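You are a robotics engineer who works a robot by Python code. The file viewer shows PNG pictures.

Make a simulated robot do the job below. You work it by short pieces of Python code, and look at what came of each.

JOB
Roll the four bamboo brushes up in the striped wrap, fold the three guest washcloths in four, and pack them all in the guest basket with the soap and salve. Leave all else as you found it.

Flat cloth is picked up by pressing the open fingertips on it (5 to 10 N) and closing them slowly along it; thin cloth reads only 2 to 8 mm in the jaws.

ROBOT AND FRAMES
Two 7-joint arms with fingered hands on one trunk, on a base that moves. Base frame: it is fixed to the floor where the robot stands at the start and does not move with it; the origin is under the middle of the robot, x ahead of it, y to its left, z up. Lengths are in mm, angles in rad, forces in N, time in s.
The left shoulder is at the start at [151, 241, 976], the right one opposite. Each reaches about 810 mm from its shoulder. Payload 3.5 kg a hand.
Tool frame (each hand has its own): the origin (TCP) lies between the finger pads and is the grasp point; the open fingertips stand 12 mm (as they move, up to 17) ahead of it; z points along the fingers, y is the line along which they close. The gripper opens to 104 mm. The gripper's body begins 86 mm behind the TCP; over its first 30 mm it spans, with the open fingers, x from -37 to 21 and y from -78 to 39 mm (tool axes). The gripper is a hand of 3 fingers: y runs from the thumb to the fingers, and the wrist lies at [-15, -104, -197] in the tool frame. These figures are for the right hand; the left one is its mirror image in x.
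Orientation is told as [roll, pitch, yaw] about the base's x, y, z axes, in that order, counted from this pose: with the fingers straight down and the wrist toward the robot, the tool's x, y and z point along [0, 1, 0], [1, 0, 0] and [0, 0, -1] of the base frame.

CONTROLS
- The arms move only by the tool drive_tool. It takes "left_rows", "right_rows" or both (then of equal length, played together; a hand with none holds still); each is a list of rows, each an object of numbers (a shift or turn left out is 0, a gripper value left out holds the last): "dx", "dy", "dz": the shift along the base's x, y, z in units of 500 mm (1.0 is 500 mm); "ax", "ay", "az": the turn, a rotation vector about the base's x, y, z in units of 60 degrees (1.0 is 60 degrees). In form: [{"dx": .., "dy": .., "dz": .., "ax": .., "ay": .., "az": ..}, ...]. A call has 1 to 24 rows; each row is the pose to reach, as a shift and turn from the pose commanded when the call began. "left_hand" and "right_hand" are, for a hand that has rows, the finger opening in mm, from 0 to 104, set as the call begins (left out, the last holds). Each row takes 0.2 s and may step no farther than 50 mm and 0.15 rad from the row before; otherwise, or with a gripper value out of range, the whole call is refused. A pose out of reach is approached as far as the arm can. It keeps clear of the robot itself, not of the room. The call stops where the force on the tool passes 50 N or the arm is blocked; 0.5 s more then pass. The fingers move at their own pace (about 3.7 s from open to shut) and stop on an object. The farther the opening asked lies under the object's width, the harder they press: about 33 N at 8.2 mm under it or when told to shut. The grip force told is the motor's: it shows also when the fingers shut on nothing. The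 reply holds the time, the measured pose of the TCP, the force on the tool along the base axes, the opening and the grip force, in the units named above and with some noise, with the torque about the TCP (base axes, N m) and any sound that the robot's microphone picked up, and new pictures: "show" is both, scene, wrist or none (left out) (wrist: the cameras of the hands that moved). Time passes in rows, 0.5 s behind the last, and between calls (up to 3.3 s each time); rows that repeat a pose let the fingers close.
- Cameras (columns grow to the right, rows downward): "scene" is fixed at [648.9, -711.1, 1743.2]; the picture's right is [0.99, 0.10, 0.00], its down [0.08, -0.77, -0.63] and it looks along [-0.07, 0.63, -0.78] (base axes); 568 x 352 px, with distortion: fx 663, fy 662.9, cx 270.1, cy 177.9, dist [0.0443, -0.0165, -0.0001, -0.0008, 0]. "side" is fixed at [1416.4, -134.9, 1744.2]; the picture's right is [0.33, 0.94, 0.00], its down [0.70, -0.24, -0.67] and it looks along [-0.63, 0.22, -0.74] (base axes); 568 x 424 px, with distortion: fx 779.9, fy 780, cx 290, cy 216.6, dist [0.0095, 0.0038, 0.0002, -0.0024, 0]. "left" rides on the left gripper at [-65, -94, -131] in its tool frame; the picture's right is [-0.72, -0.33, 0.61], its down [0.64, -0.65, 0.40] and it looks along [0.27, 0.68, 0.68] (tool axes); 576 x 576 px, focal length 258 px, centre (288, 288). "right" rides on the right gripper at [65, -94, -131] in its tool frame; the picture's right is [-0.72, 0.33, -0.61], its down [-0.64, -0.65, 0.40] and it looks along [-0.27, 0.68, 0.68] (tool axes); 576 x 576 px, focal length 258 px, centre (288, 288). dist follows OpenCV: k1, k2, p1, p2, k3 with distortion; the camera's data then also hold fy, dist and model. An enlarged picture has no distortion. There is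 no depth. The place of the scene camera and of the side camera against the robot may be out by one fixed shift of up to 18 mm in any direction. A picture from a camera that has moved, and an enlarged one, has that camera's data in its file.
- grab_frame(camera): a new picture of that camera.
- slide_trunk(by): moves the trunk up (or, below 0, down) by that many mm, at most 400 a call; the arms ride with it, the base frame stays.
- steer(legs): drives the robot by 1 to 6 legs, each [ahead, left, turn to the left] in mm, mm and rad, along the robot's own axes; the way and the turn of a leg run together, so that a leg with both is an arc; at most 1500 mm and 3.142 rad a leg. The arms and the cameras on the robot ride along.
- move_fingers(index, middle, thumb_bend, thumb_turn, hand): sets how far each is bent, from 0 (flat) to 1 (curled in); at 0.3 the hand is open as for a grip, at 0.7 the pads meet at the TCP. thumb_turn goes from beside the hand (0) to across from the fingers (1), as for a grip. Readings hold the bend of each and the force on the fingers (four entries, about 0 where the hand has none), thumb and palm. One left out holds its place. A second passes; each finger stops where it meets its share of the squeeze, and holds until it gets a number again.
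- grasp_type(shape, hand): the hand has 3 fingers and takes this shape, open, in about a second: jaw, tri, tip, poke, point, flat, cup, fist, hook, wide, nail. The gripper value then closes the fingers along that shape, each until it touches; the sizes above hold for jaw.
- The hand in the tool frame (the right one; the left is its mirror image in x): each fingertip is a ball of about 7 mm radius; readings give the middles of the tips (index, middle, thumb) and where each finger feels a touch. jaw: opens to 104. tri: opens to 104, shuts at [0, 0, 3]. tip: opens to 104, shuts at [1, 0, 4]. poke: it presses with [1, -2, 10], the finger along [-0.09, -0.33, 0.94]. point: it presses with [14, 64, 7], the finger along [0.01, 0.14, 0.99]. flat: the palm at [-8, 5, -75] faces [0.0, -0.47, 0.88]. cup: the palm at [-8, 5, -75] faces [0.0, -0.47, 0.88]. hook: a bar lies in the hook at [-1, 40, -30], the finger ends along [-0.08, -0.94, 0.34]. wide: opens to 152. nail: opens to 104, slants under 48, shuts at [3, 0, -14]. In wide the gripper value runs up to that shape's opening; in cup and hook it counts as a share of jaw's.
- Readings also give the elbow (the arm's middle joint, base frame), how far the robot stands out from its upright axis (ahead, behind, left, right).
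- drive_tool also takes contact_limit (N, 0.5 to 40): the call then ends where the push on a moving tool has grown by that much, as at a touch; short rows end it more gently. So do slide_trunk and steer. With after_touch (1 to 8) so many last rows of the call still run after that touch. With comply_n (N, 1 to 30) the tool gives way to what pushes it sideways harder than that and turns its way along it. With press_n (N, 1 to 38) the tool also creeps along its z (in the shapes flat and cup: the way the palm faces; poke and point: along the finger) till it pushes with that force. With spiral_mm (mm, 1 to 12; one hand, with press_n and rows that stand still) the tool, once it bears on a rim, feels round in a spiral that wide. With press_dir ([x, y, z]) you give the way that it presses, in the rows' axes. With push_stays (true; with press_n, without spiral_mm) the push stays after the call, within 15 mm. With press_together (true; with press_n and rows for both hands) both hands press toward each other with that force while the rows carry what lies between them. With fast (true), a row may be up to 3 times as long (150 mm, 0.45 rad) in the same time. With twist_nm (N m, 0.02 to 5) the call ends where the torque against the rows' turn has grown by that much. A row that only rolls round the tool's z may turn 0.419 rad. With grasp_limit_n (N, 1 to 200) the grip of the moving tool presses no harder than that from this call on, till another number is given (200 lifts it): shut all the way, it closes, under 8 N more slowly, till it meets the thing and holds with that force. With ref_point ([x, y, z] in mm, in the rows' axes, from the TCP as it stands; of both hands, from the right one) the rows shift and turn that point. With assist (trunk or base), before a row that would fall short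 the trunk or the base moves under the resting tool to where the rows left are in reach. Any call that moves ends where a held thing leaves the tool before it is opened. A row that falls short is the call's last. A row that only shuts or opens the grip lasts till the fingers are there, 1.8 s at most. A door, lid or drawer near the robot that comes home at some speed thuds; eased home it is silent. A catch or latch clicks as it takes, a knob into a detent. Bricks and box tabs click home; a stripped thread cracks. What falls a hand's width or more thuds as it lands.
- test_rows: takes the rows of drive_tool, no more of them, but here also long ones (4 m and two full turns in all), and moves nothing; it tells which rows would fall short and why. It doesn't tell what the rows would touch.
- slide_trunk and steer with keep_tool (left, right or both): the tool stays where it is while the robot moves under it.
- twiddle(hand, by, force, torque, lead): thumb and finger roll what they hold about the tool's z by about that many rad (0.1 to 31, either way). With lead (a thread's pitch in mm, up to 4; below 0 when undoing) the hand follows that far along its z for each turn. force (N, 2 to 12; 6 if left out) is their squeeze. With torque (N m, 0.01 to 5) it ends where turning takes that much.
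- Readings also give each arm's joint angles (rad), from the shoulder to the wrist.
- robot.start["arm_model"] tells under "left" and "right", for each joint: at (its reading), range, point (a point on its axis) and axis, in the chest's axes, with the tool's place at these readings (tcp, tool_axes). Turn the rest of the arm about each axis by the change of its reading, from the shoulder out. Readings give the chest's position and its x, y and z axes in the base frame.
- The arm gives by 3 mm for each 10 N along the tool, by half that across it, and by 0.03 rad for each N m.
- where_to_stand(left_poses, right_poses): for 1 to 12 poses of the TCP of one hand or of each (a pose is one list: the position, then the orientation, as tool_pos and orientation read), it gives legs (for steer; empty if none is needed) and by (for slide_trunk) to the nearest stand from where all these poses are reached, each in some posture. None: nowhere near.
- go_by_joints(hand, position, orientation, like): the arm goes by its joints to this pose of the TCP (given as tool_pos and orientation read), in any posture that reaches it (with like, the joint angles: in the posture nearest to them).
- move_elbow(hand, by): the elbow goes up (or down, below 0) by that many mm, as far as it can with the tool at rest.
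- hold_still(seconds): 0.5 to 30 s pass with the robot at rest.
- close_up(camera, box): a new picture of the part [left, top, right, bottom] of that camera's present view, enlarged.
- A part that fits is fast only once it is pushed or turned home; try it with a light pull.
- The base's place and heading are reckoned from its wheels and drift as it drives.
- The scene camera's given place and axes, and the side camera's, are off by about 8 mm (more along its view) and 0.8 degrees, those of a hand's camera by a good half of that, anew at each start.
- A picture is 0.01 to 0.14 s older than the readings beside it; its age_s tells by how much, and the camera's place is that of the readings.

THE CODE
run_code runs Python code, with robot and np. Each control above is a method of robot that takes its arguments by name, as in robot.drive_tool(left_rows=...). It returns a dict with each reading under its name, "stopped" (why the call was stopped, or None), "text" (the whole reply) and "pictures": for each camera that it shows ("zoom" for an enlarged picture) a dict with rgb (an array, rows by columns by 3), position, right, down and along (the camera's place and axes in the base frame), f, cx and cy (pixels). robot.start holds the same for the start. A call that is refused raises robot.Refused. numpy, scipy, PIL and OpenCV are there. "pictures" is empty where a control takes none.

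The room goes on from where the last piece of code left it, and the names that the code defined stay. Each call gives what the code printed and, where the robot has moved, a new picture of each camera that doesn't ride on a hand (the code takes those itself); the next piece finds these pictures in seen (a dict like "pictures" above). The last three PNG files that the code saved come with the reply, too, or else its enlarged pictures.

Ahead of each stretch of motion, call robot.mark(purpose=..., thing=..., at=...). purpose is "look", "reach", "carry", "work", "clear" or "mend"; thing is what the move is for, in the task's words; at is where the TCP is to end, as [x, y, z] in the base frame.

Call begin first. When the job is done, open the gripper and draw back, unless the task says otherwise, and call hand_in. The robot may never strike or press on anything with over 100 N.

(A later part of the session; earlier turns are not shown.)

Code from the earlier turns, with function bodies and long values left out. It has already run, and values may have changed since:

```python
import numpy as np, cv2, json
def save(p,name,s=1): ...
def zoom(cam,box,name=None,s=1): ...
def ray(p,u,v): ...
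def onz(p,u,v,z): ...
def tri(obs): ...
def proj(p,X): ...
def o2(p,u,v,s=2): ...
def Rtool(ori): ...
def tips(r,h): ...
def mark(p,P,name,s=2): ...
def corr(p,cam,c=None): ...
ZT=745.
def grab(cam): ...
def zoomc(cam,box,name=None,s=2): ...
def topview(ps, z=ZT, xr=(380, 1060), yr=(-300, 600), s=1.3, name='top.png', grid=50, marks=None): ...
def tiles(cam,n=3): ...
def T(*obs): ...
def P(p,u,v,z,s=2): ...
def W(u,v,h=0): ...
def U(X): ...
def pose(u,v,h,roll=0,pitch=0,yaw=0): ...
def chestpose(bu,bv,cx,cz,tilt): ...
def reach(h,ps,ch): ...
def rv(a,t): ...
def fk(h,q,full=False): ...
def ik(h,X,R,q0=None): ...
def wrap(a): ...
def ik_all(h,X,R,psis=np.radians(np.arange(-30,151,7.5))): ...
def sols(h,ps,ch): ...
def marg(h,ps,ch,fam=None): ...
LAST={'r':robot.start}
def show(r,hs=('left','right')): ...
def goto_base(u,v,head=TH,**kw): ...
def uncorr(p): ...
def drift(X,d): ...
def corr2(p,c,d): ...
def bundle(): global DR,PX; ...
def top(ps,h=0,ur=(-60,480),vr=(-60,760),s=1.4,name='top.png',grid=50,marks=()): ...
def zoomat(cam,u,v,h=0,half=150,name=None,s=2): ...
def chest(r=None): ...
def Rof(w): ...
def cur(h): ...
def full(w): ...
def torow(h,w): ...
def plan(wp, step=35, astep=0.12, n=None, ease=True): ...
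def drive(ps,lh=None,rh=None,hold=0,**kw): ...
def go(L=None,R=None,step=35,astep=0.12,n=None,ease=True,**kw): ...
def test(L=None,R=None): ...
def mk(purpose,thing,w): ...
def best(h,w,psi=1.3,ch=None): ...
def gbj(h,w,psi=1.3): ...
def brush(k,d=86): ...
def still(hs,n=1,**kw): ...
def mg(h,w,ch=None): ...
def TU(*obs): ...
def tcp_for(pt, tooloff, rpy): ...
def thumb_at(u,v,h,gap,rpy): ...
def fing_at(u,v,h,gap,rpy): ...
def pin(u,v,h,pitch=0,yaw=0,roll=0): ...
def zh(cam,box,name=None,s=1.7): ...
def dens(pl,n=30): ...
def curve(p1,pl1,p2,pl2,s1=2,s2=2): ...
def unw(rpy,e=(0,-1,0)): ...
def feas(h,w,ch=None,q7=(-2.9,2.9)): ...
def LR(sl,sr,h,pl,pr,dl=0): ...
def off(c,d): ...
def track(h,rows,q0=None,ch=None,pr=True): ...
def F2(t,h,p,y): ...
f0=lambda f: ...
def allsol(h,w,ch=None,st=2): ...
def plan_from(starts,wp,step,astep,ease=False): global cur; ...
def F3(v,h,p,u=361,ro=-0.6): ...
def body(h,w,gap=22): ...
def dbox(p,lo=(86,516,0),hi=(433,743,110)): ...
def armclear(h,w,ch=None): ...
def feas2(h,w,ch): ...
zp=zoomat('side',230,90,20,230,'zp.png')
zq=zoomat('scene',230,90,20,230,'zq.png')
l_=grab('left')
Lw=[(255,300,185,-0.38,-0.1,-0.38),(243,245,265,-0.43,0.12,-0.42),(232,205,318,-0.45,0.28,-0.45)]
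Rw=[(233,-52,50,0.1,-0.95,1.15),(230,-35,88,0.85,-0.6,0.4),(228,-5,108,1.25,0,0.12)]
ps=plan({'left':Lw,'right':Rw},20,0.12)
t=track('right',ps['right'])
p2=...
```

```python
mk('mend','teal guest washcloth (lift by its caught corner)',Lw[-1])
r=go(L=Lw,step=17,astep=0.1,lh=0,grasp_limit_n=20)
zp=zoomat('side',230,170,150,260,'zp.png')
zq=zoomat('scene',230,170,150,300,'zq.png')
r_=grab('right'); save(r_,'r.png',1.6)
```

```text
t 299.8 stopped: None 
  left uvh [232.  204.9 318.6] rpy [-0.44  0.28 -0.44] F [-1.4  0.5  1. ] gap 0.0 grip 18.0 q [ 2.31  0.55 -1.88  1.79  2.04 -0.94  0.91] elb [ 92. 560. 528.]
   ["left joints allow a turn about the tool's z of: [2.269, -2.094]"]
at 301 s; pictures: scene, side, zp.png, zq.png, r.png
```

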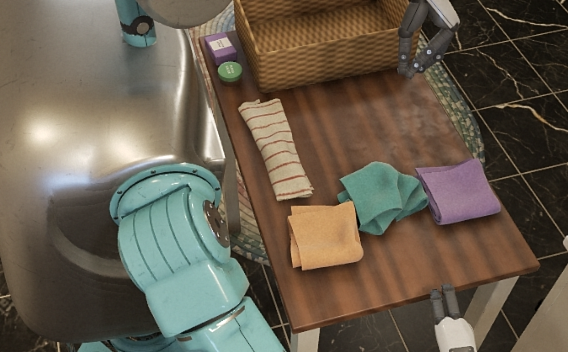

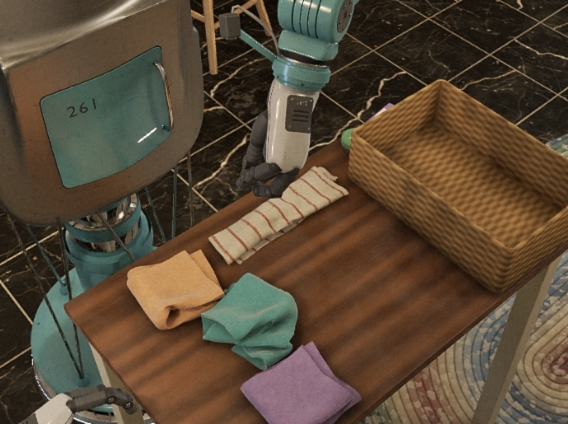

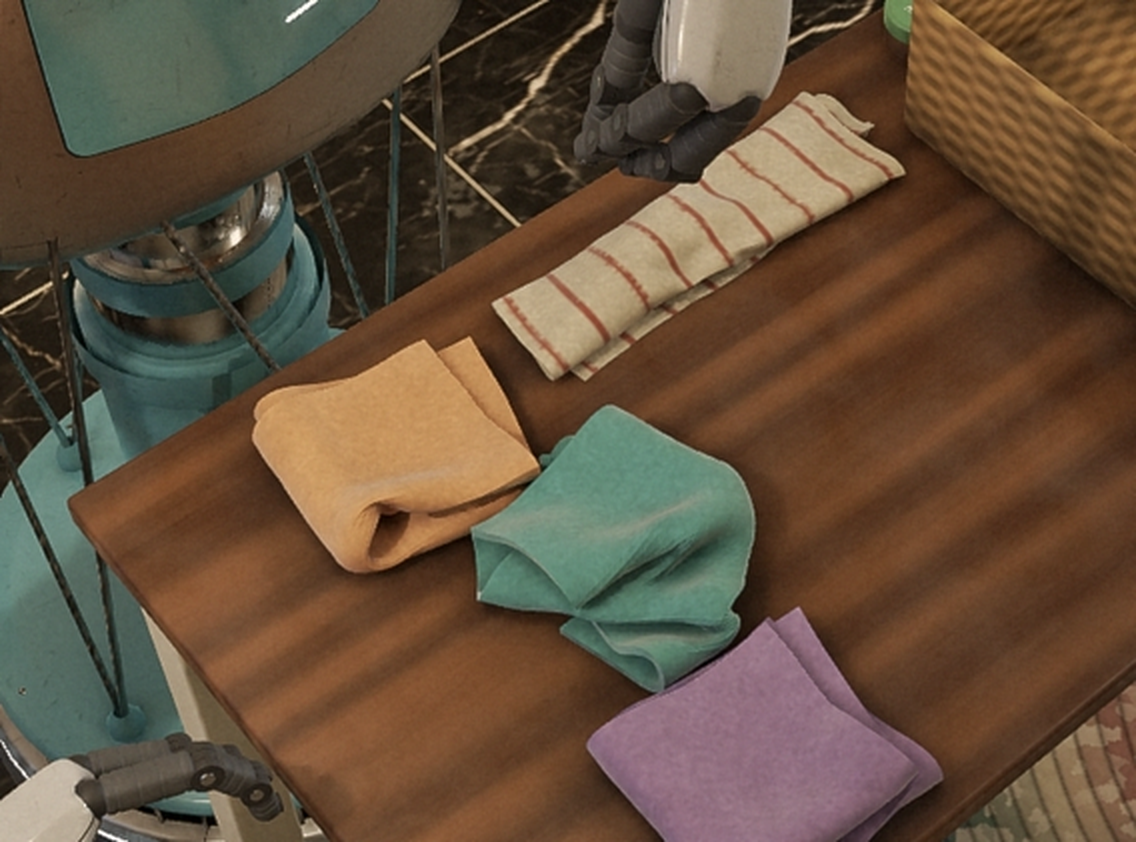

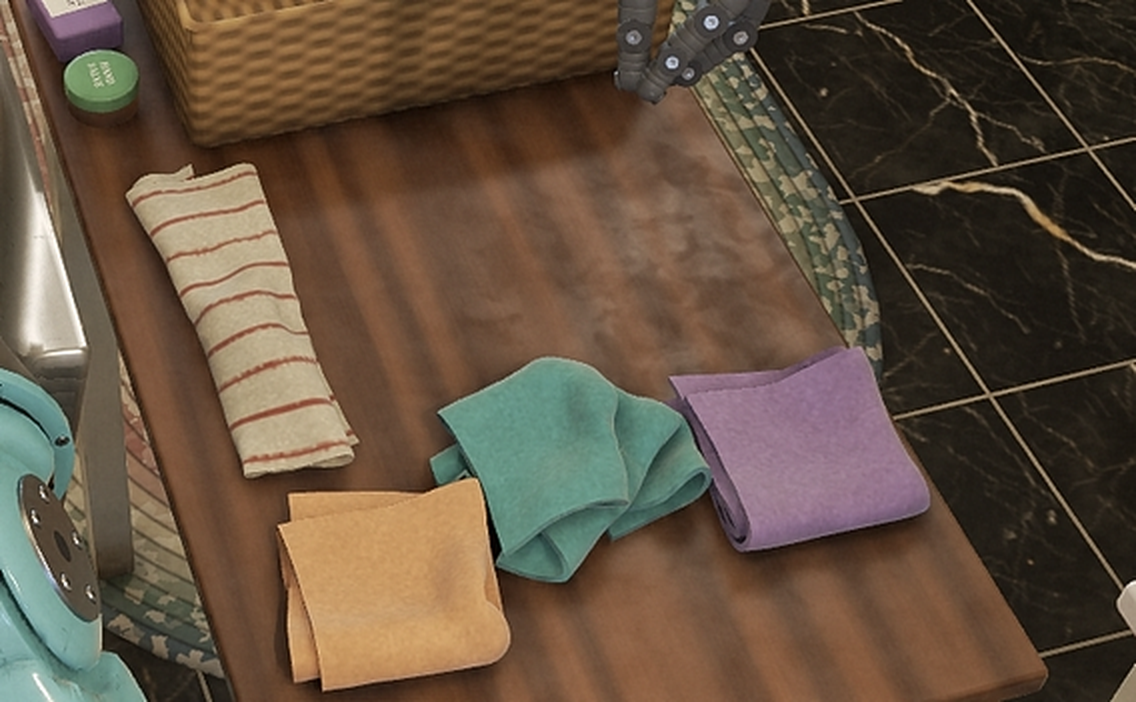

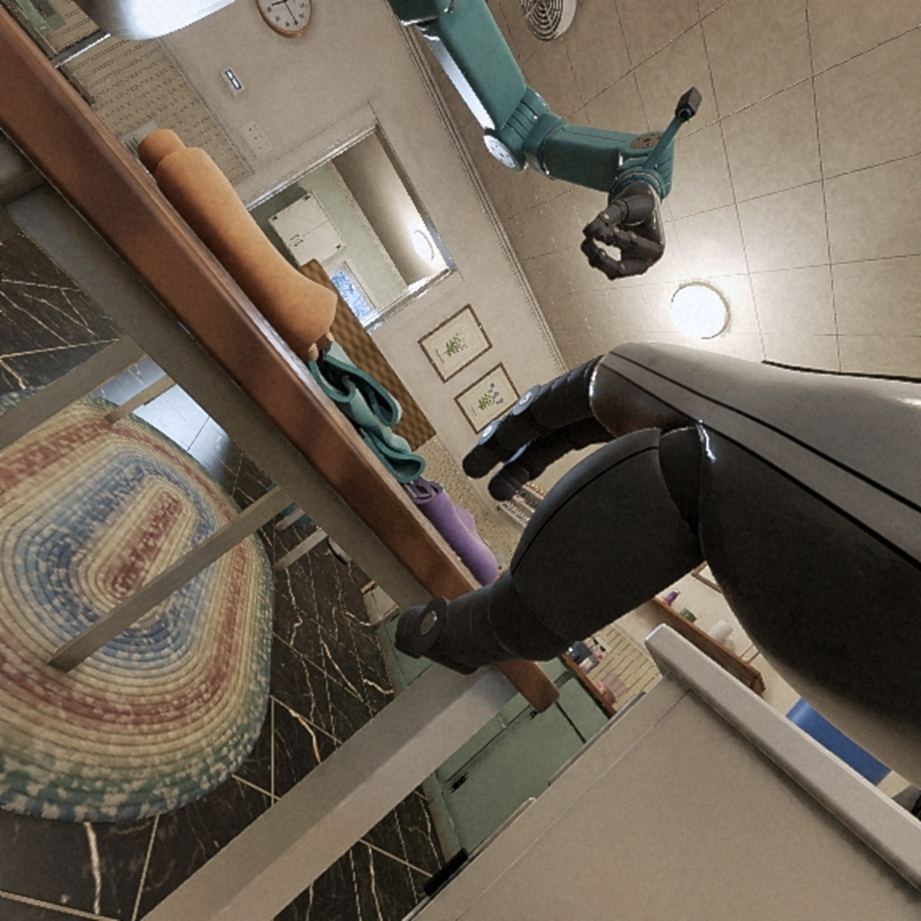

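```python
zp=zoomat('side',235,185,20,105,'zp.png')
zq=zoomat('scene',235,185,20,125,'zq.png')
l_=grab('left'); c=proj(l_,W(235,185,20))[0]; print(c)
zl=zh('left',[c[0]-70,c[1]-70,c[0]+70,c[1]+70],'zl.png')
```

```text
[323.57 373.87]
at 305 s; pictures: zp.png, zq.png, zl.png
```

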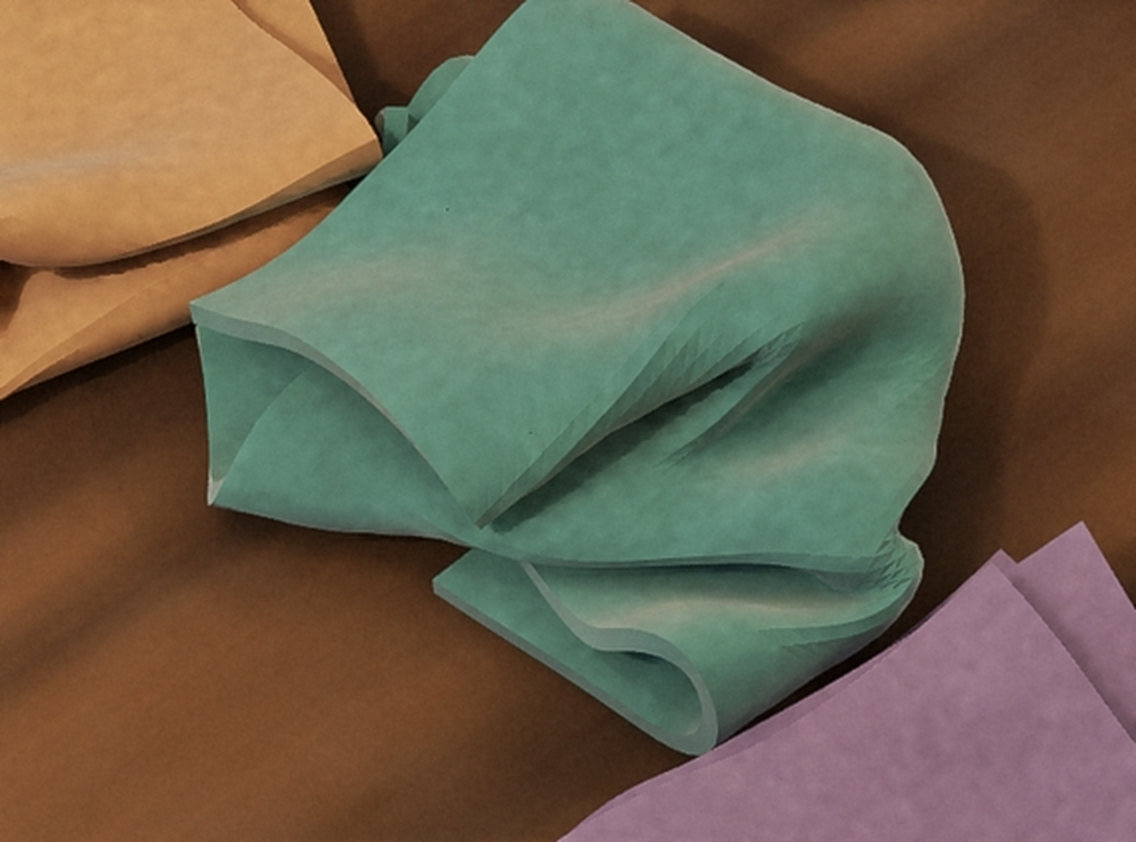

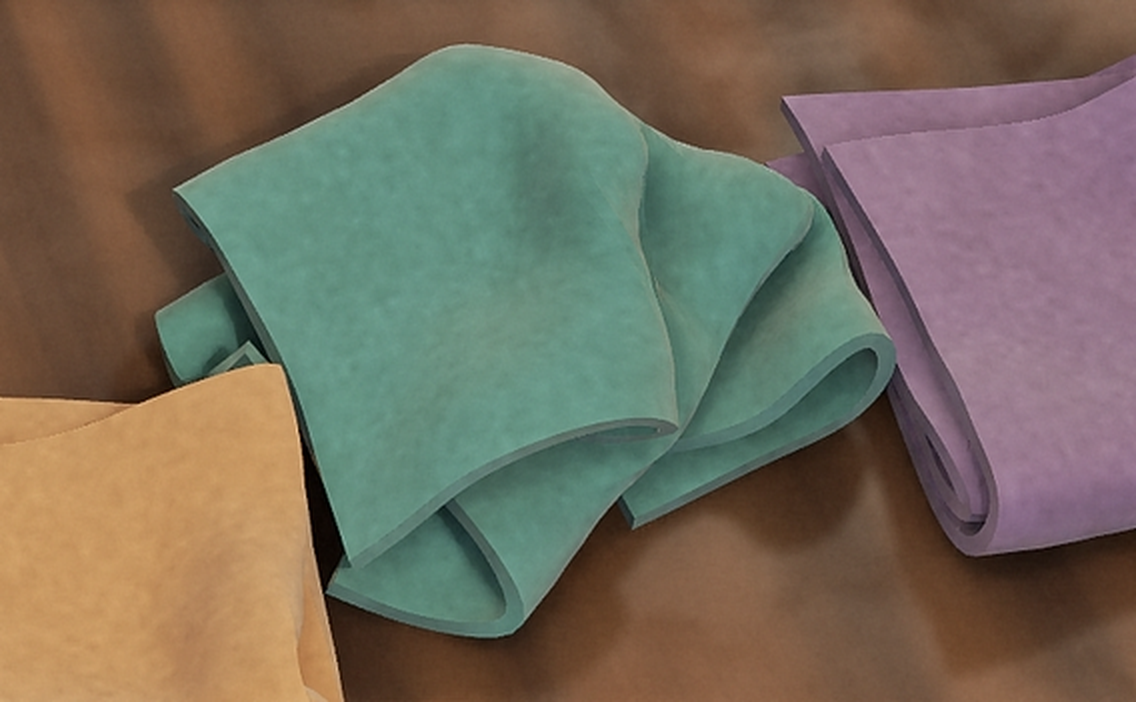

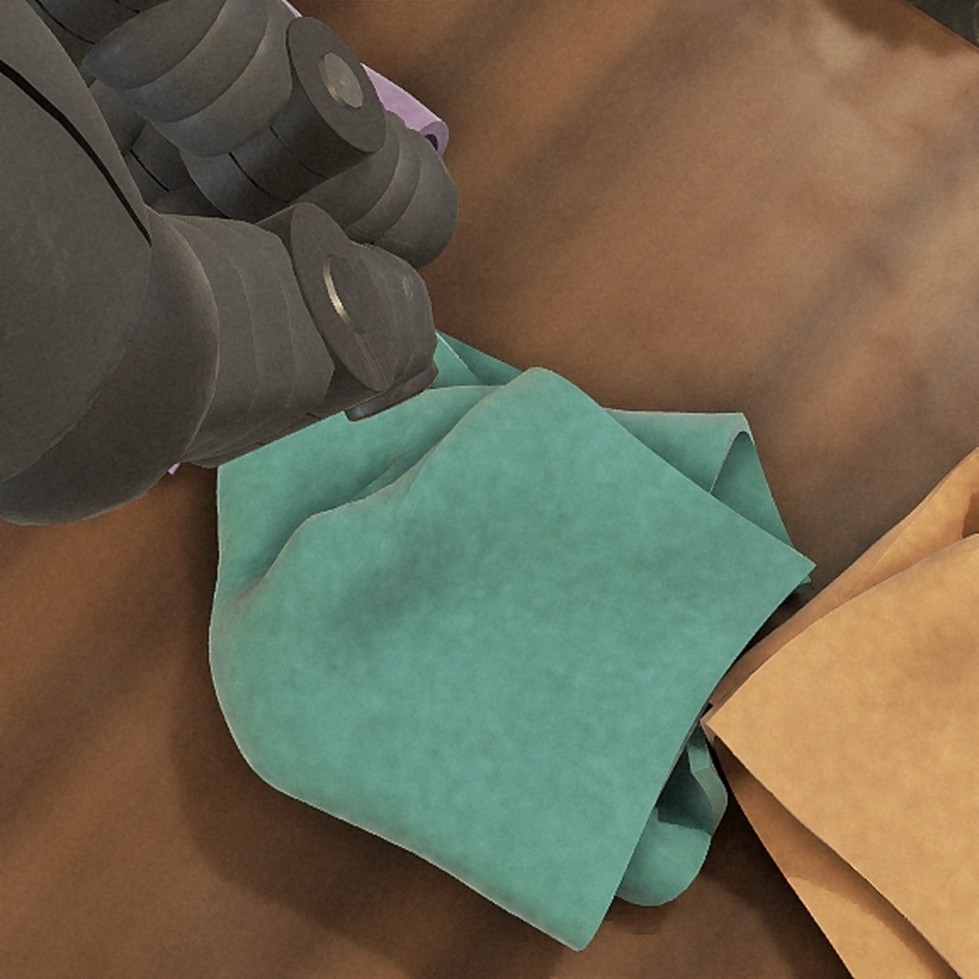

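```python
print('A',TU((zq,352,562,2),(zp,192,302,2),(zl,815,566,1.7)))
print('edge1 end',TU((zq,676,424,2),(zp,481,524,2),(zl,537,368,1.7)))
print('edge2 end',TU((zq,175,188,2),(zl,582,948,1.7)))
print('low loop',TU((zq,520,620,2),(zp,211,500,2),(zl,745,415,1.7)))
print('corner3',TU((zq,633,520,2),(zp,434,582,2)))
print('corner2',U(P(zq,328,590,ZT+4.5,2)))
print('far loop',TU((zq,893,365,2),(zp,712,745,2)))
print('orange corner',TU((zq,282,365,2),(zp,382,150,2),(zl,703,718,1.7)))
e1=curve(zq,[(352,560),(410,513),(470,470),(540,440),(610,421),(670,420)],zp,[(192,302),(250,318),(300,342),(350,383),(400,425),(440,472),(481,524)],2,2); print(e1)
e2=curve(zq,[(352,560),(325,480),(300,410),(270,340),(230,272),(178,190)],zl,[(815,566),(770,620),(720,685),(685,745),(650,810),(615,880),(582,948)],2,1.7); print(e2)
e3=curve(zq,[(520,610),(505,560),(480,528),(455,497)],zp,[(211,500),(235,460),(265,410),(310,365)],2,2); print(e3)
```

```text
A (array([168.1, 147.4,  20.4]), [1.1, 0.9, 0.9])
edge1 end (array([245.6, 155.5,  29.3]), [0.5, 0.5, 0.7])
edge2 end (array([161.7, 246.7,  30.9]), [0.5, 0.5])
low loop (array([200.6, 127.6,  11.9]), [0.4, 1.0, 0.8])
corner3 (array([237.1, 149.9,   4.7]), [0.0, 0.0])
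corner2 [166.27 150.7    4.5 ]
far loop (array([302.9, 163.6,  18.1]), [1.3, 1.3])
orange corner (array([168.5, 192.7,  30.8]), [0.5, 0.7, 0.3])
[[186.  179.6 -32.3   0. ]
 [196.6 174.  -12.4   3.1]
 [207.  168.1   6.6   5.2]
 [217.8 160.7  24.9   3.7]
 [227.9 153.   40.9   0.2]
 [243.  154.1  34.3   0. ]]
[[168.7 147.8  19.2   1.2]
 [169.3 166.1  24.    0. ]
 [169.8 184.   25.8   0.1]
 [168.4 200.5  30.7   0.1]
 [165.8 220.   31.7   0. ]
 [161.9 244.3  32.9   0. ]]
[[200.8 128.1  15.1   0. ]
 [199.7 136.5  22.7   0.1]
 [196.9 144.9  24.3   0.1]
 [194.9 154.3  23.7   0. ]]
at 305 s; pictures: none, as the robot has not moved
```

```python
r_=grab('right'); c=proj(r_,W(195,150,20))[0]; print(c)
zr=zh('right',[c[0]-48,c[1]-48,c[0]+48,c[1]+48],'zr.png')
e1=curve(zq,[(352,560),(380,537),(410,513),(440,491),(470,470),(540,440),(610,421)],zl,[(815,566),(765,530),(715,495),(660,452),(605,408),(570,380),(537,368)],2,1.7); print(e1)
print(proj(zr,W(168,147.4,20.4))[0]*1.7, proj(zr,W(200.6,127.6,11.9))[0]*1.7, proj(zr,W(245.6,155.5,29.3))[0]*1.7)
```

```text
[218.78 239.75]
[[169.5 148.1  18.5   0. ]
 [175.9 149.2  23.    0.2]
 [182.7 150.5  27.6   0.1]
 [189.5 151.7  31.6   0. ]
 [196.3 152.7  35.4   0.1]
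 [212.3 153.7  39.1   0. ]
 [228.2 153.8  39.9   0.1]]
[359.25 309.86] [498.73 600.6 ] [785.11 760.21]
at 307 s; pictures: zr.png
```

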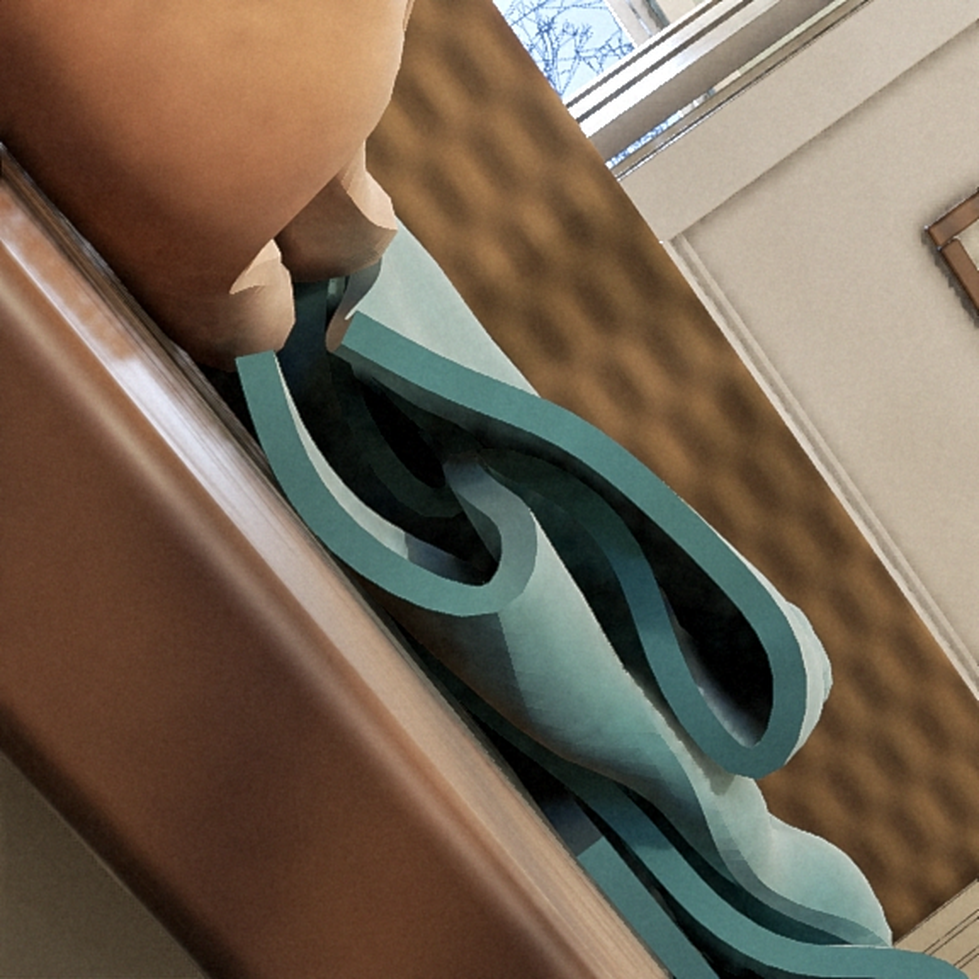

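```python
oa=(-0.18,-0.62,1.52); g=44
Rw=[thumb_at(228,-48,22,g,(-0.27,-0.76,1.56)),thumb_at(200,40,42,g,(-0.2,-0.65,1.53)),thumb_at(187,112,24,g,oa),thumb_at(186,138,16,g,oa)]
ps=plan({'right':Rw},[24,30,26,14],0.12); print(len(ps['right']))
_=track('right',ps['right']); test(R=ps['right'])
for w in ps['right']:
    b=body('right',w,g); print(np.round(w[:3]),b['cam'],b['wrist'],U(W(*w[:3])+Rof(w)@np.array([0,-30,3])).round())
```

```text
11
(75, np.float64(0.87), np.float64(0.15), array([ 0.56,  0.91, -0.77,  1.29, -0.46,  1.14,  0.96]))
(75, np.float64(0.96), np.float64(0.14), array([ 0.54,  0.95, -0.75,  1.42, -0.51,  1.04,  1.04]))
(75, np.float64(0.97), np.float64(0.12), array([ 0.53,  0.98, -0.75,  1.54, -0.57,  0.95,  1.13]))
(75, np.float64(0.84), np.float64(0.13), array([ 0.54,  0.99, -0.79,  1.67, -0.66,  0.83,  1.24]))
(75, np.float64(0.74), np.float64(0.12), array([ 0.59,  0.98, -0.86,  1.77, -0.75,  0.71,  1.35]))
(75, np.float64(0.69), np.float64(0.09), array([ 0.64,  0.96, -0.95,  1.83, -0.83,  0.62,  1.44]))
(75, np.float64(0.66), np.float64(0.09), array([ 0.69,  0.92, -1.04,  1.85, -0.9 ,  0.54,  1.51]))
(75, np.float64(0.66), np.float64(0.08), array([ 0.73,  0.87, -1.12,  1.85, -0.96,  0.47,  1.56]))
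(75, np.float64(0.67), np.float64(0.05), array([ 0.76,  0.84, -1.17,  1.85, -0.98,  0.43,  1.58]))
(75, np.float64(0.68), np.float64(0.04), array([ 0.78,  0.81, -1.2 ,  1.84, -1.  ,  0.4 ,  1.6 ]))
(75, np.float64(0.68), np.float64(0.02), array([ 0.79,  0.8 , -1.23,  1.83, -1.01,  0.38,  1.61]))
every row is in reach
right fingertips at the last pose, as now bent (base frame): [[722.0, 14.0, 800.0], [739.0, 17.0, 802.0], [748.0, -48.0, 754.0]]
[233. -41.  29.] [[133.0, -183.0, 35.0]] [[191.0, -252.0, 88.0]] [234. -59.   5.]
[228. -30.  43.] [[129.0, -172.0, 57.0]] [[188.0, -239.0, 111.0]] [229. -49.  21.]
[221. -11.  51.] [[123.0, -153.0, 72.0]] [[183.0, -218.0, 128.0]] [222. -32.  29.]
[212.  17.  58.] [[115.0, -124.0, 85.0]] [[177.0, -186.0, 143.0]] [212.  -4.  37.]
[204.  49.  62.] [[108.0, -92.0, 95.0]] [[170.0, -152.0, 153.0]] [203.  27.  41.]
[197.  77.  61.] [[102.0, -64.0, 98.0]] [[165.0, -123.0, 156.0]] [197.  55.  41.]
[192. 104.  54.] [[97.0, -36.0, 93.0]] [[161.0, -94.0, 152.0]] [191.  81.  34.]
[188. 127.  46.] [[94.0, -13.0, 87.0]] [[158.0, -71.0, 146.0]] [188. 104.  26.]
[187. 142.  41.] [[93.0, 2.0, 82.0]] [[157.0, -55.0, 141.0]] [187. 120.  22.]
[187. 154.  38.] [[92.0, 14.0, 79.0]] [[156.0, -44.0, 138.0]] [186. 131.  18.]
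[187. 161.  36.] [[92.0, 21.0, 76.0]] [[156.0, -37.0, 135.0]] [186. 138.  16.]
at 309 s; pictures: scene, side
```

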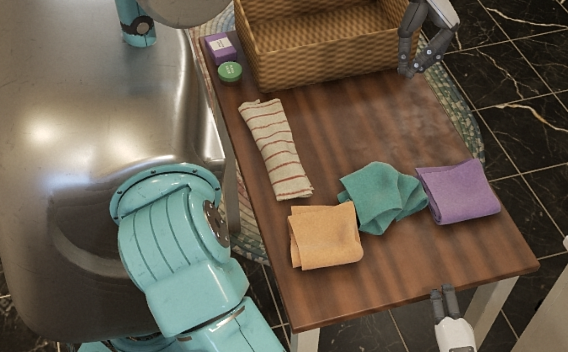

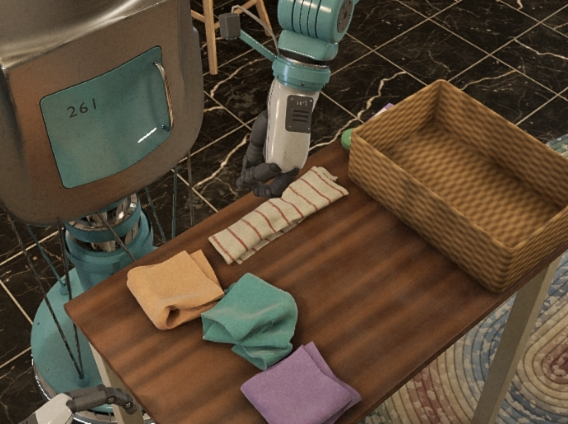

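```python
mk('mend','teal guest washcloth (free corner)',Rw[-1])
r=drive(ps,rh=44)
zp=zoomat('side',200,150,25,90,'zp.png')
r_=grab('right'); c=proj(r_,W(185,152,22))[0]; print(c)
zr=zh('right',[c[0]-80,c[1]-80,c[0]+80,c[1]+80],'zr.png')
l_=grab('left'); c=proj(l_,W(190,150,20))[0]
zl=zh('left',[c[0]-50,c[1]-50,c[0]+50,c[1]+50],'zl.png')
print(U(tips(r,'right')).round(1))
```

```text
t 311.6 stopped: None 
  right uvh [186.3 160.6  35.6] rpy [-0.18 -0.62  1.52] F [ 0.4 -0.4 -0.9] gap 44.2 grip 0.0 q [ 0.81  0.8  -1.26  1.83 -0.95  0.37  1.56] elb [  -8. -250.  213.]
   ["right joints allow a turn about the tool's z of: [3.316, -4.189]"]
[275.61 353.07]
[[ 182.5  198.9  185.1]
 [ 187.5  185.1  137.8]
 [-622.9 -549.2   15. ]]
at 313 s; pictures: scene, side, zp.png, zr.png, zl.png
```

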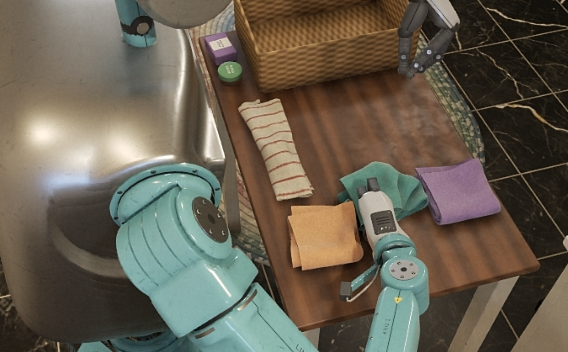

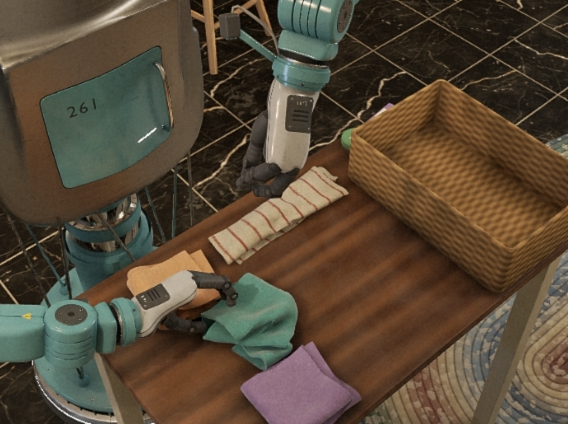

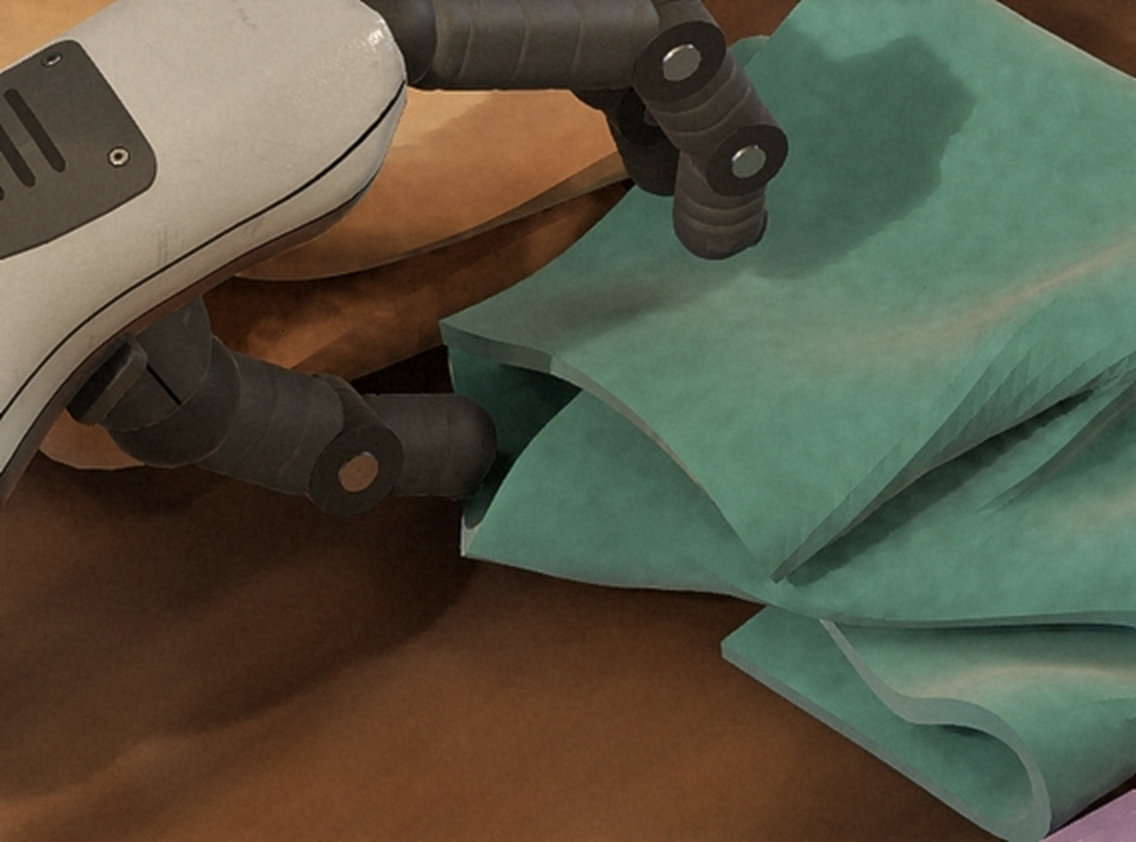

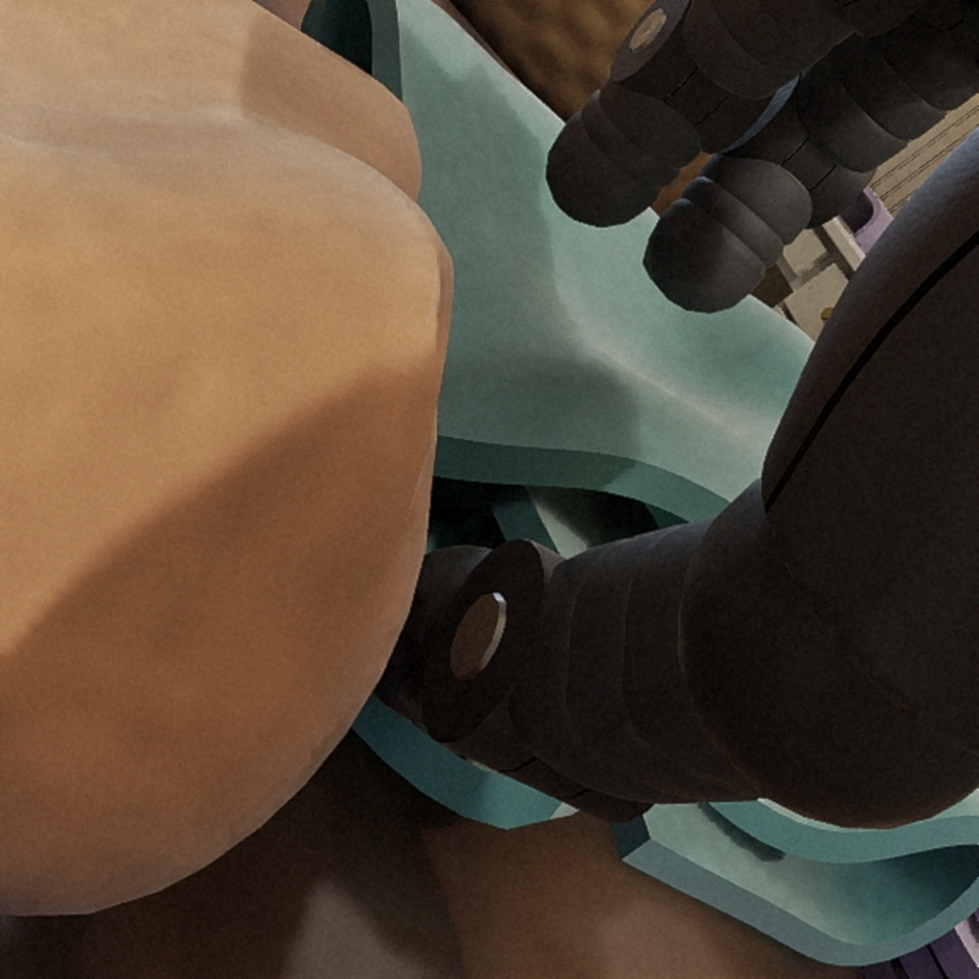

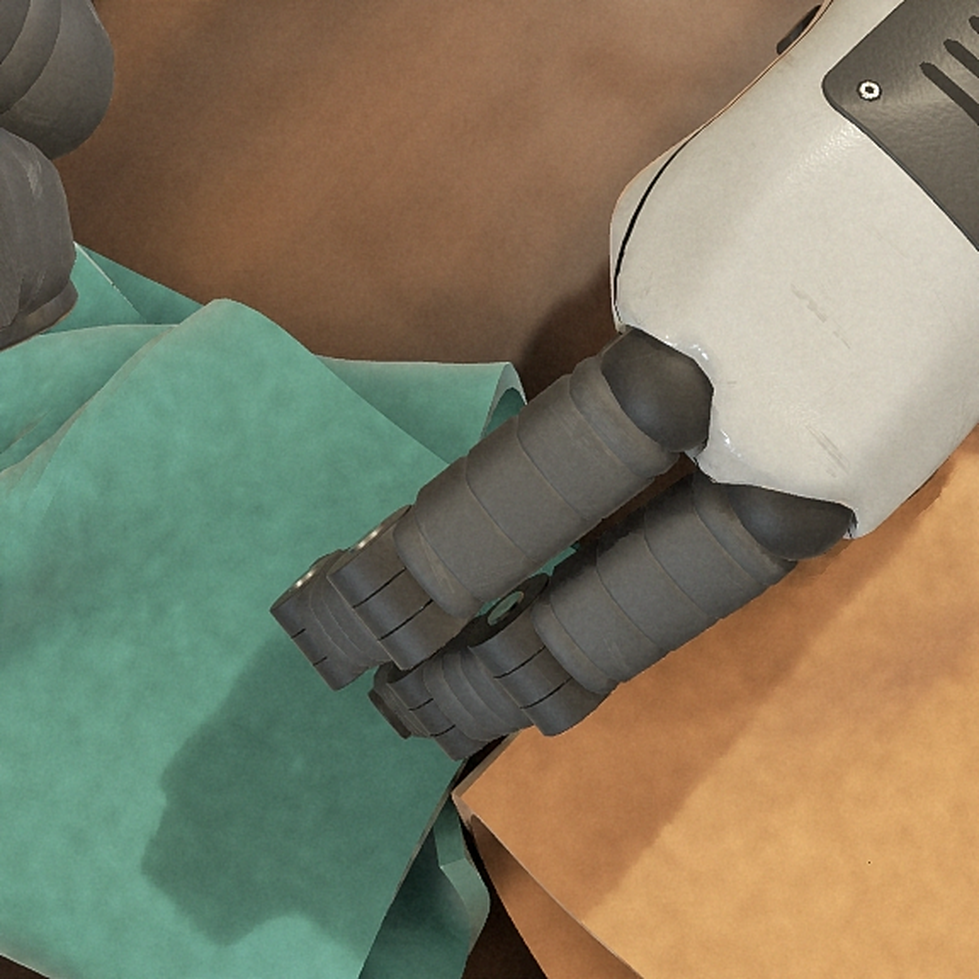

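```python
w1=thumb_at(185,161,15,44,oa)
gs=np.maximum(44-5.6*np.arange(1,10),0)
rows=[thumb_at(185,161+2*s,15+17*min(1,s*1.2),g,oa) for g,s in zip(gs,np.arange(1,10)/9)]
mk('mend','teal guest washcloth (free corner)',rows[-1])
r=go(R=[w1],n=4,ease=False)
r=drive({'right':rows},rh=0,grasp_limit_n=20)
print(r['right_fingertips'])
zp=zoomat('side',200,160,30,90,'zp.png')
r_=grab('right'); c=proj(r_,W(185,165,35))[0]
zr=zh('right',[c[0]-80,c[1]-80,c[0]+80,c[1]+80],'zr.png')
```

```text
t 314.6 stopped: None 
  right uvh [185.9 183.4  34.5] rpy [-0.18 -0.62  1.52] F [-0.2 -0.5 -1.1] gap 44.2 grip 0.1 q [ 0.88  0.75 -1.35  1.82 -1.01  0.3   1.64] elb [   9. -239.  214.]
   ["right joints allow a turn about the tool's z of: [3.142, -4.363]"]
t 316.9 stopped: None 
  right uvh [184.5 168.7  38.7] rpy [-0.18 -0.62  1.52] F [ 0.4 -0.1 -1.1] gap 0.0 grip 18.2 q [ 0.86  0.8  -1.31  1.85 -0.98  0.33  1.61] elb [   0. -249.  218.]
   ["right joints allow a turn about the tool's z of: [3.142, -4.189]"]
[[6.9, 4.5, 5.3], [-11.0, 3.1, 5.7], [0.1, -12.1, 5.4]]
at 318 s; pictures: scene, side, zp.png, zr.png
```

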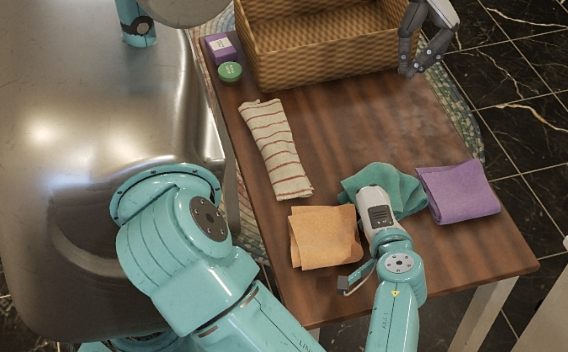

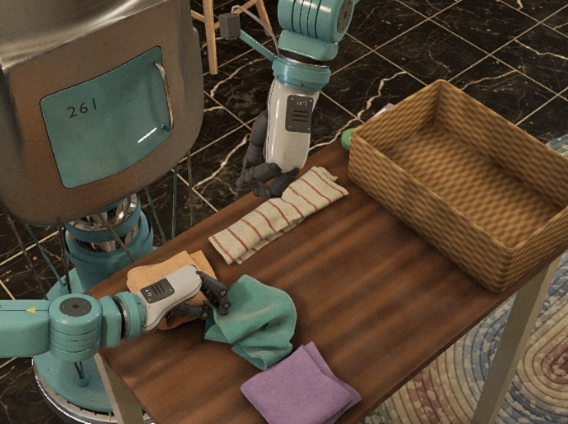

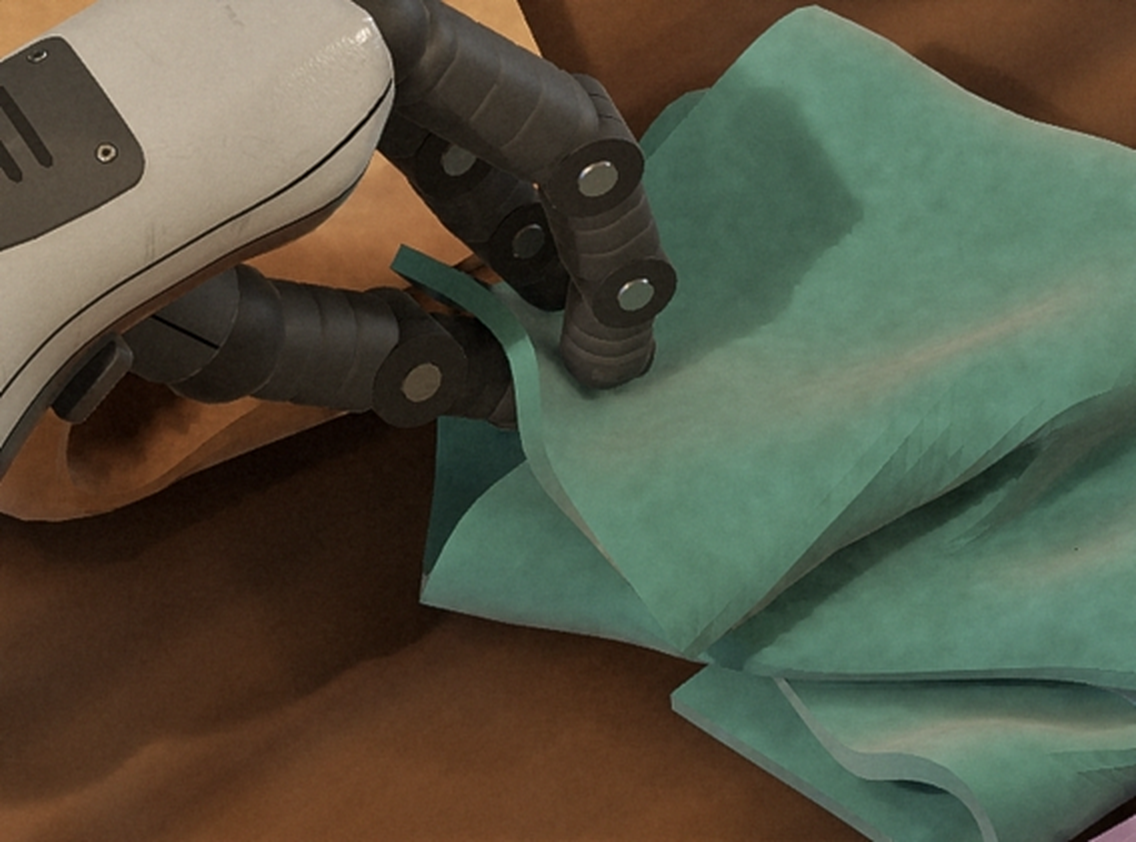

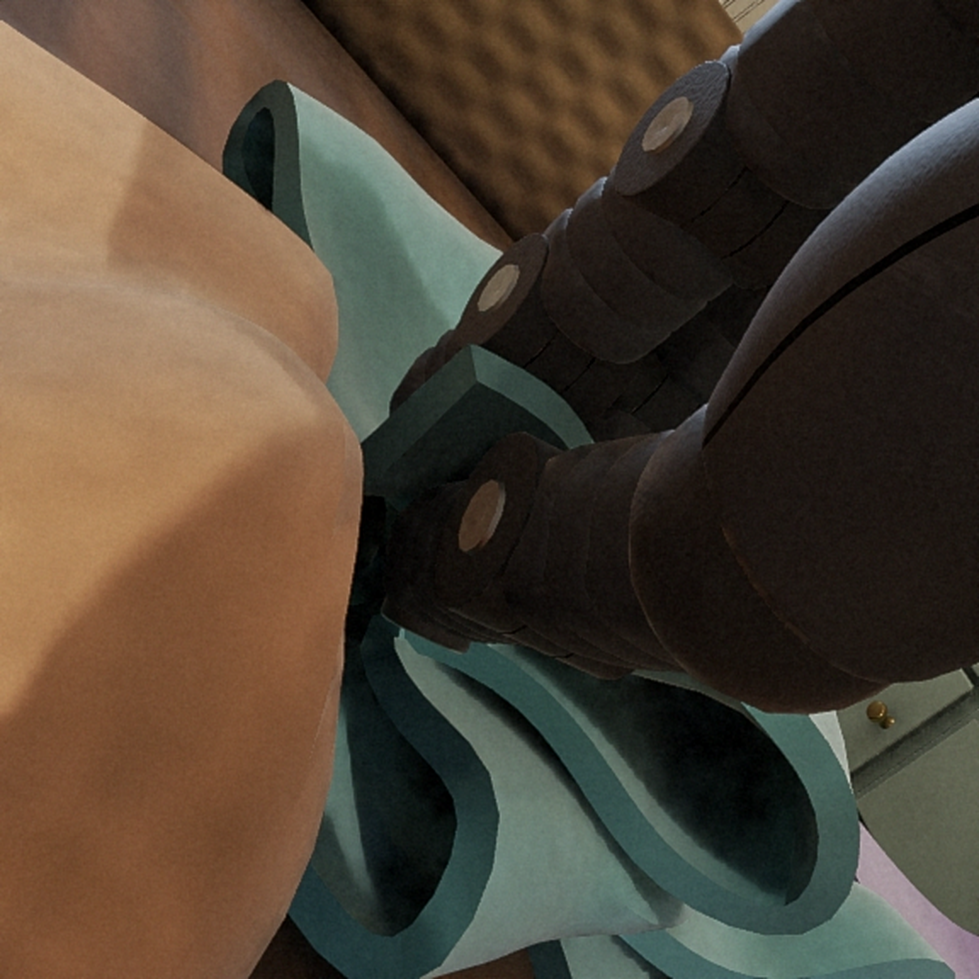

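```python
Rw=[(200,165,110,-0.1,-0.45,1.25),(222,125,210,0.15,-0.15,0.8),(230,60,303,0.4,0.2,0.35)]
Lw=[(240,275,290,-0.65,0.2,-0.3),(238,300,220,-0.9,0.1,-0.15),(235,290,150,-1.1,0.0,0.0)]
ps=plan({'left':Lw,'right':Rw},20,0.1); print(len(ps['left']))
_=track('left',ps['left'][::2]); print('R'); t=track('right',ps['right'])
test(L=ps['left'],R=ps['right'])
print(armclear('left',Lw[-1])); print(armclear('left',(235,170,110,-1.3,0,0)))
print([round(np.linalg.norm(a[:3]-b[:3])) for a,b in zip(ps['left'],ps['right'])])
```

```text
18
(112, np.float64(0.66), np.float64(0.07), array([ 2.31,  0.62, -1.91,  1.84,  2.03, -0.89,  0.92]))
(105, np.float64(0.58), np.float64(0.17), array([ 2.23,  0.78, -1.87,  1.93,  1.94, -0.85,  0.97]))
(105, np.float64(0.5), np.float64(0.15), array([ 2.27,  0.9 , -1.99,  2.01,  1.92, -0.7 ,  0.98]))
(105, np.float64(0.43), np.float64(0.16), array([ 2.25,  0.99, -2.09,  2.09,  1.84, -0.53,  1.04]))
(105, np.float64(0.38), np.float64(0.16), array([ 2.19,  1.06, -2.16,  2.14,  1.68, -0.37,  1.13]))
(105, np.float64(0.35), np.float64(0.33), array([ 2.07,  1.11, -2.18,  2.17,  1.35, -0.23,  1.39]))
(98, np.float64(0.34), np.float64(0.39), array([ 1.69,  1.18, -1.86,  2.18,  1.01, -0.24,  1.61]))
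(90, np.float64(0.34), np.float64(0.44), array([ 1.24,  1.19, -1.47,  2.17,  0.82, -0.26,  1.67]))
(82, np.float64(0.35), np.float64(0.37), array([ 0.88,  1.13, -1.14,  2.16,  0.73, -0.29,  1.64]))
R
(82, np.float64(0.6), np.float64(0.19), array([ 0.98,  0.83, -1.44,  1.91, -1.09,  0.22,  1.8 ]))
(90, np.float64(0.54), np.float64(0.44), array([ 1.17,  0.84, -1.64,  1.98, -1.41,  0.09,  2.24]))
(105, np.float64(0.47), np.float64(0.52), array([ 1.53,  0.8 , -2.02,  2.04, -0.88, -0.13,  1.92]))
(112, np.float64(0.38), np.float64(0.19), array([ 1.72,  0.75, -2.18,  2.1 , -0.71, -0.24,  1.9 ]))
(120, np.float64(0.24), np.float64(0.18), array([ 1.91,  0.68, -2.32,  2.15, -0.59, -0.34,  1.96]))
(128, np.float64(0.13), np.float64(0.17), array([ 2.08,  0.6 , -2.43,  2.19, -0.51, -0.39,  2.08]))
(128, np.float64(0.15), np.float64(0.27), array([ 2.16,  0.6 , -2.42,  2.22, -0.24, -0.36,  1.95]))
(135, np.float64(0.05), np.float64(0.21), array([ 2.32,  0.52, -2.51,  2.23, -0.23, -0.33,  2.16]))
(135, np.float64(0.06), np.float64(0.3), array([ 2.4 ,  0.54, -2.5 ,  2.22,  0.06, -0.27,  2.  ]))
(135, np.float64(0.07), np.float64(0.42), array([ 2.47,  0.55, -2.5 ,  2.21,  0.48, -0.22,  1.72]))
(135, np.float64(0.07), np.float64(0.51), array([ 2.53,  0.56, -2.5 ,  2.19,  0.99, -0.2 ,  1.34]))
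(135, np.float64(0.07), np.float64(0.46), array([ 2.58,  0.57, -2.5 ,  2.17,  1.45, -0.23,  0.99]))
(128, np.float64(0.18), np.float64(0.23), array([ 2.54,  0.67, -2.38,  2.14,  1.68, -0.39,  0.81]))
(120, np.float64(0.31), np.float64(0.17), array([ 2.48,  0.75, -2.25,  2.11,  1.75, -0.56,  0.79]))
(120, np.float64(0.3), np.float64(0.12), array([ 2.53,  0.75, -2.27,  2.08,  1.88, -0.6 ,  0.75]))
(120, np.float64(0.28), np.float64(0.1), array([ 2.57,  0.76, -2.29,  2.05,  1.98, -0.65,  0.73]))
(120, np.float64(0.26), np.float64(0.09), array([ 2.61,  0.77, -2.31,  2.03,  2.06, -0.69,  0.72]))
(120, np.float64(0.24), np.float64(0.07), array([ 2.64,  0.77, -2.33,  2.  ,  2.13, -0.72,  0.71]))
every row is in reach
left fingertips at the last pose, as now bent (base frame): [[739.0, 113.0, 900.0], [737.0, 121.0, 883.0], [730.0, 115.0, 892.0]]
right fingertips at the last pose, as now bent (base frame): [[813.0, -89.0, 1046.0], [821.0, -102.0, 1039.0], [807.0, -104.0, 1046.0]]
[(-30, 0.01, 119), (-22, 0.11, 114), (-15, 0.21, 108), (-7, 0.32, 102), (0, 0.36, 97), (7, 0.36, 93), (15, 0.36, 90), (22, 0.36, 89), (30, 0.36, 91), (38, 0.36, 94), (45, 0.36, 99), (53, 0.36, 104), (60, 0.36, 110), (68, 0.36, 116), (75, 0.36, 121), (82, 0.36, 123), (90, 0.36, 124), (98, 0.22, 124), (112, 0.2, 124), (120, 0.08, 124)]
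[(-22, 0.07, 157), (-15, 0.17, 156), (-7, 0.28, 150), (0, 0.38, 143), (7, 0.48, 134), (15, 0.57, 124), (22, 0.57, 113), (30, 0.57, 102), (38, 0.57, 91), (45, 0.57, 81), (53, 0.57, 73), (60, 0.57, 70), (68, 0.57, 70), (75, 0.24, 75), (98, 0.14, 104), (105, 0.27, 113), (112, 0.38, 122), (120, 0.25, 131), (128, 0.12, 138), (135, 0.01, 145)]
[273, 259, 244, 229, 213, 196, 182, 172, 170, 173, 179, 190, 204, 219, 235, 250, 264, 276]
at 320 s; pictures: scene, side
```

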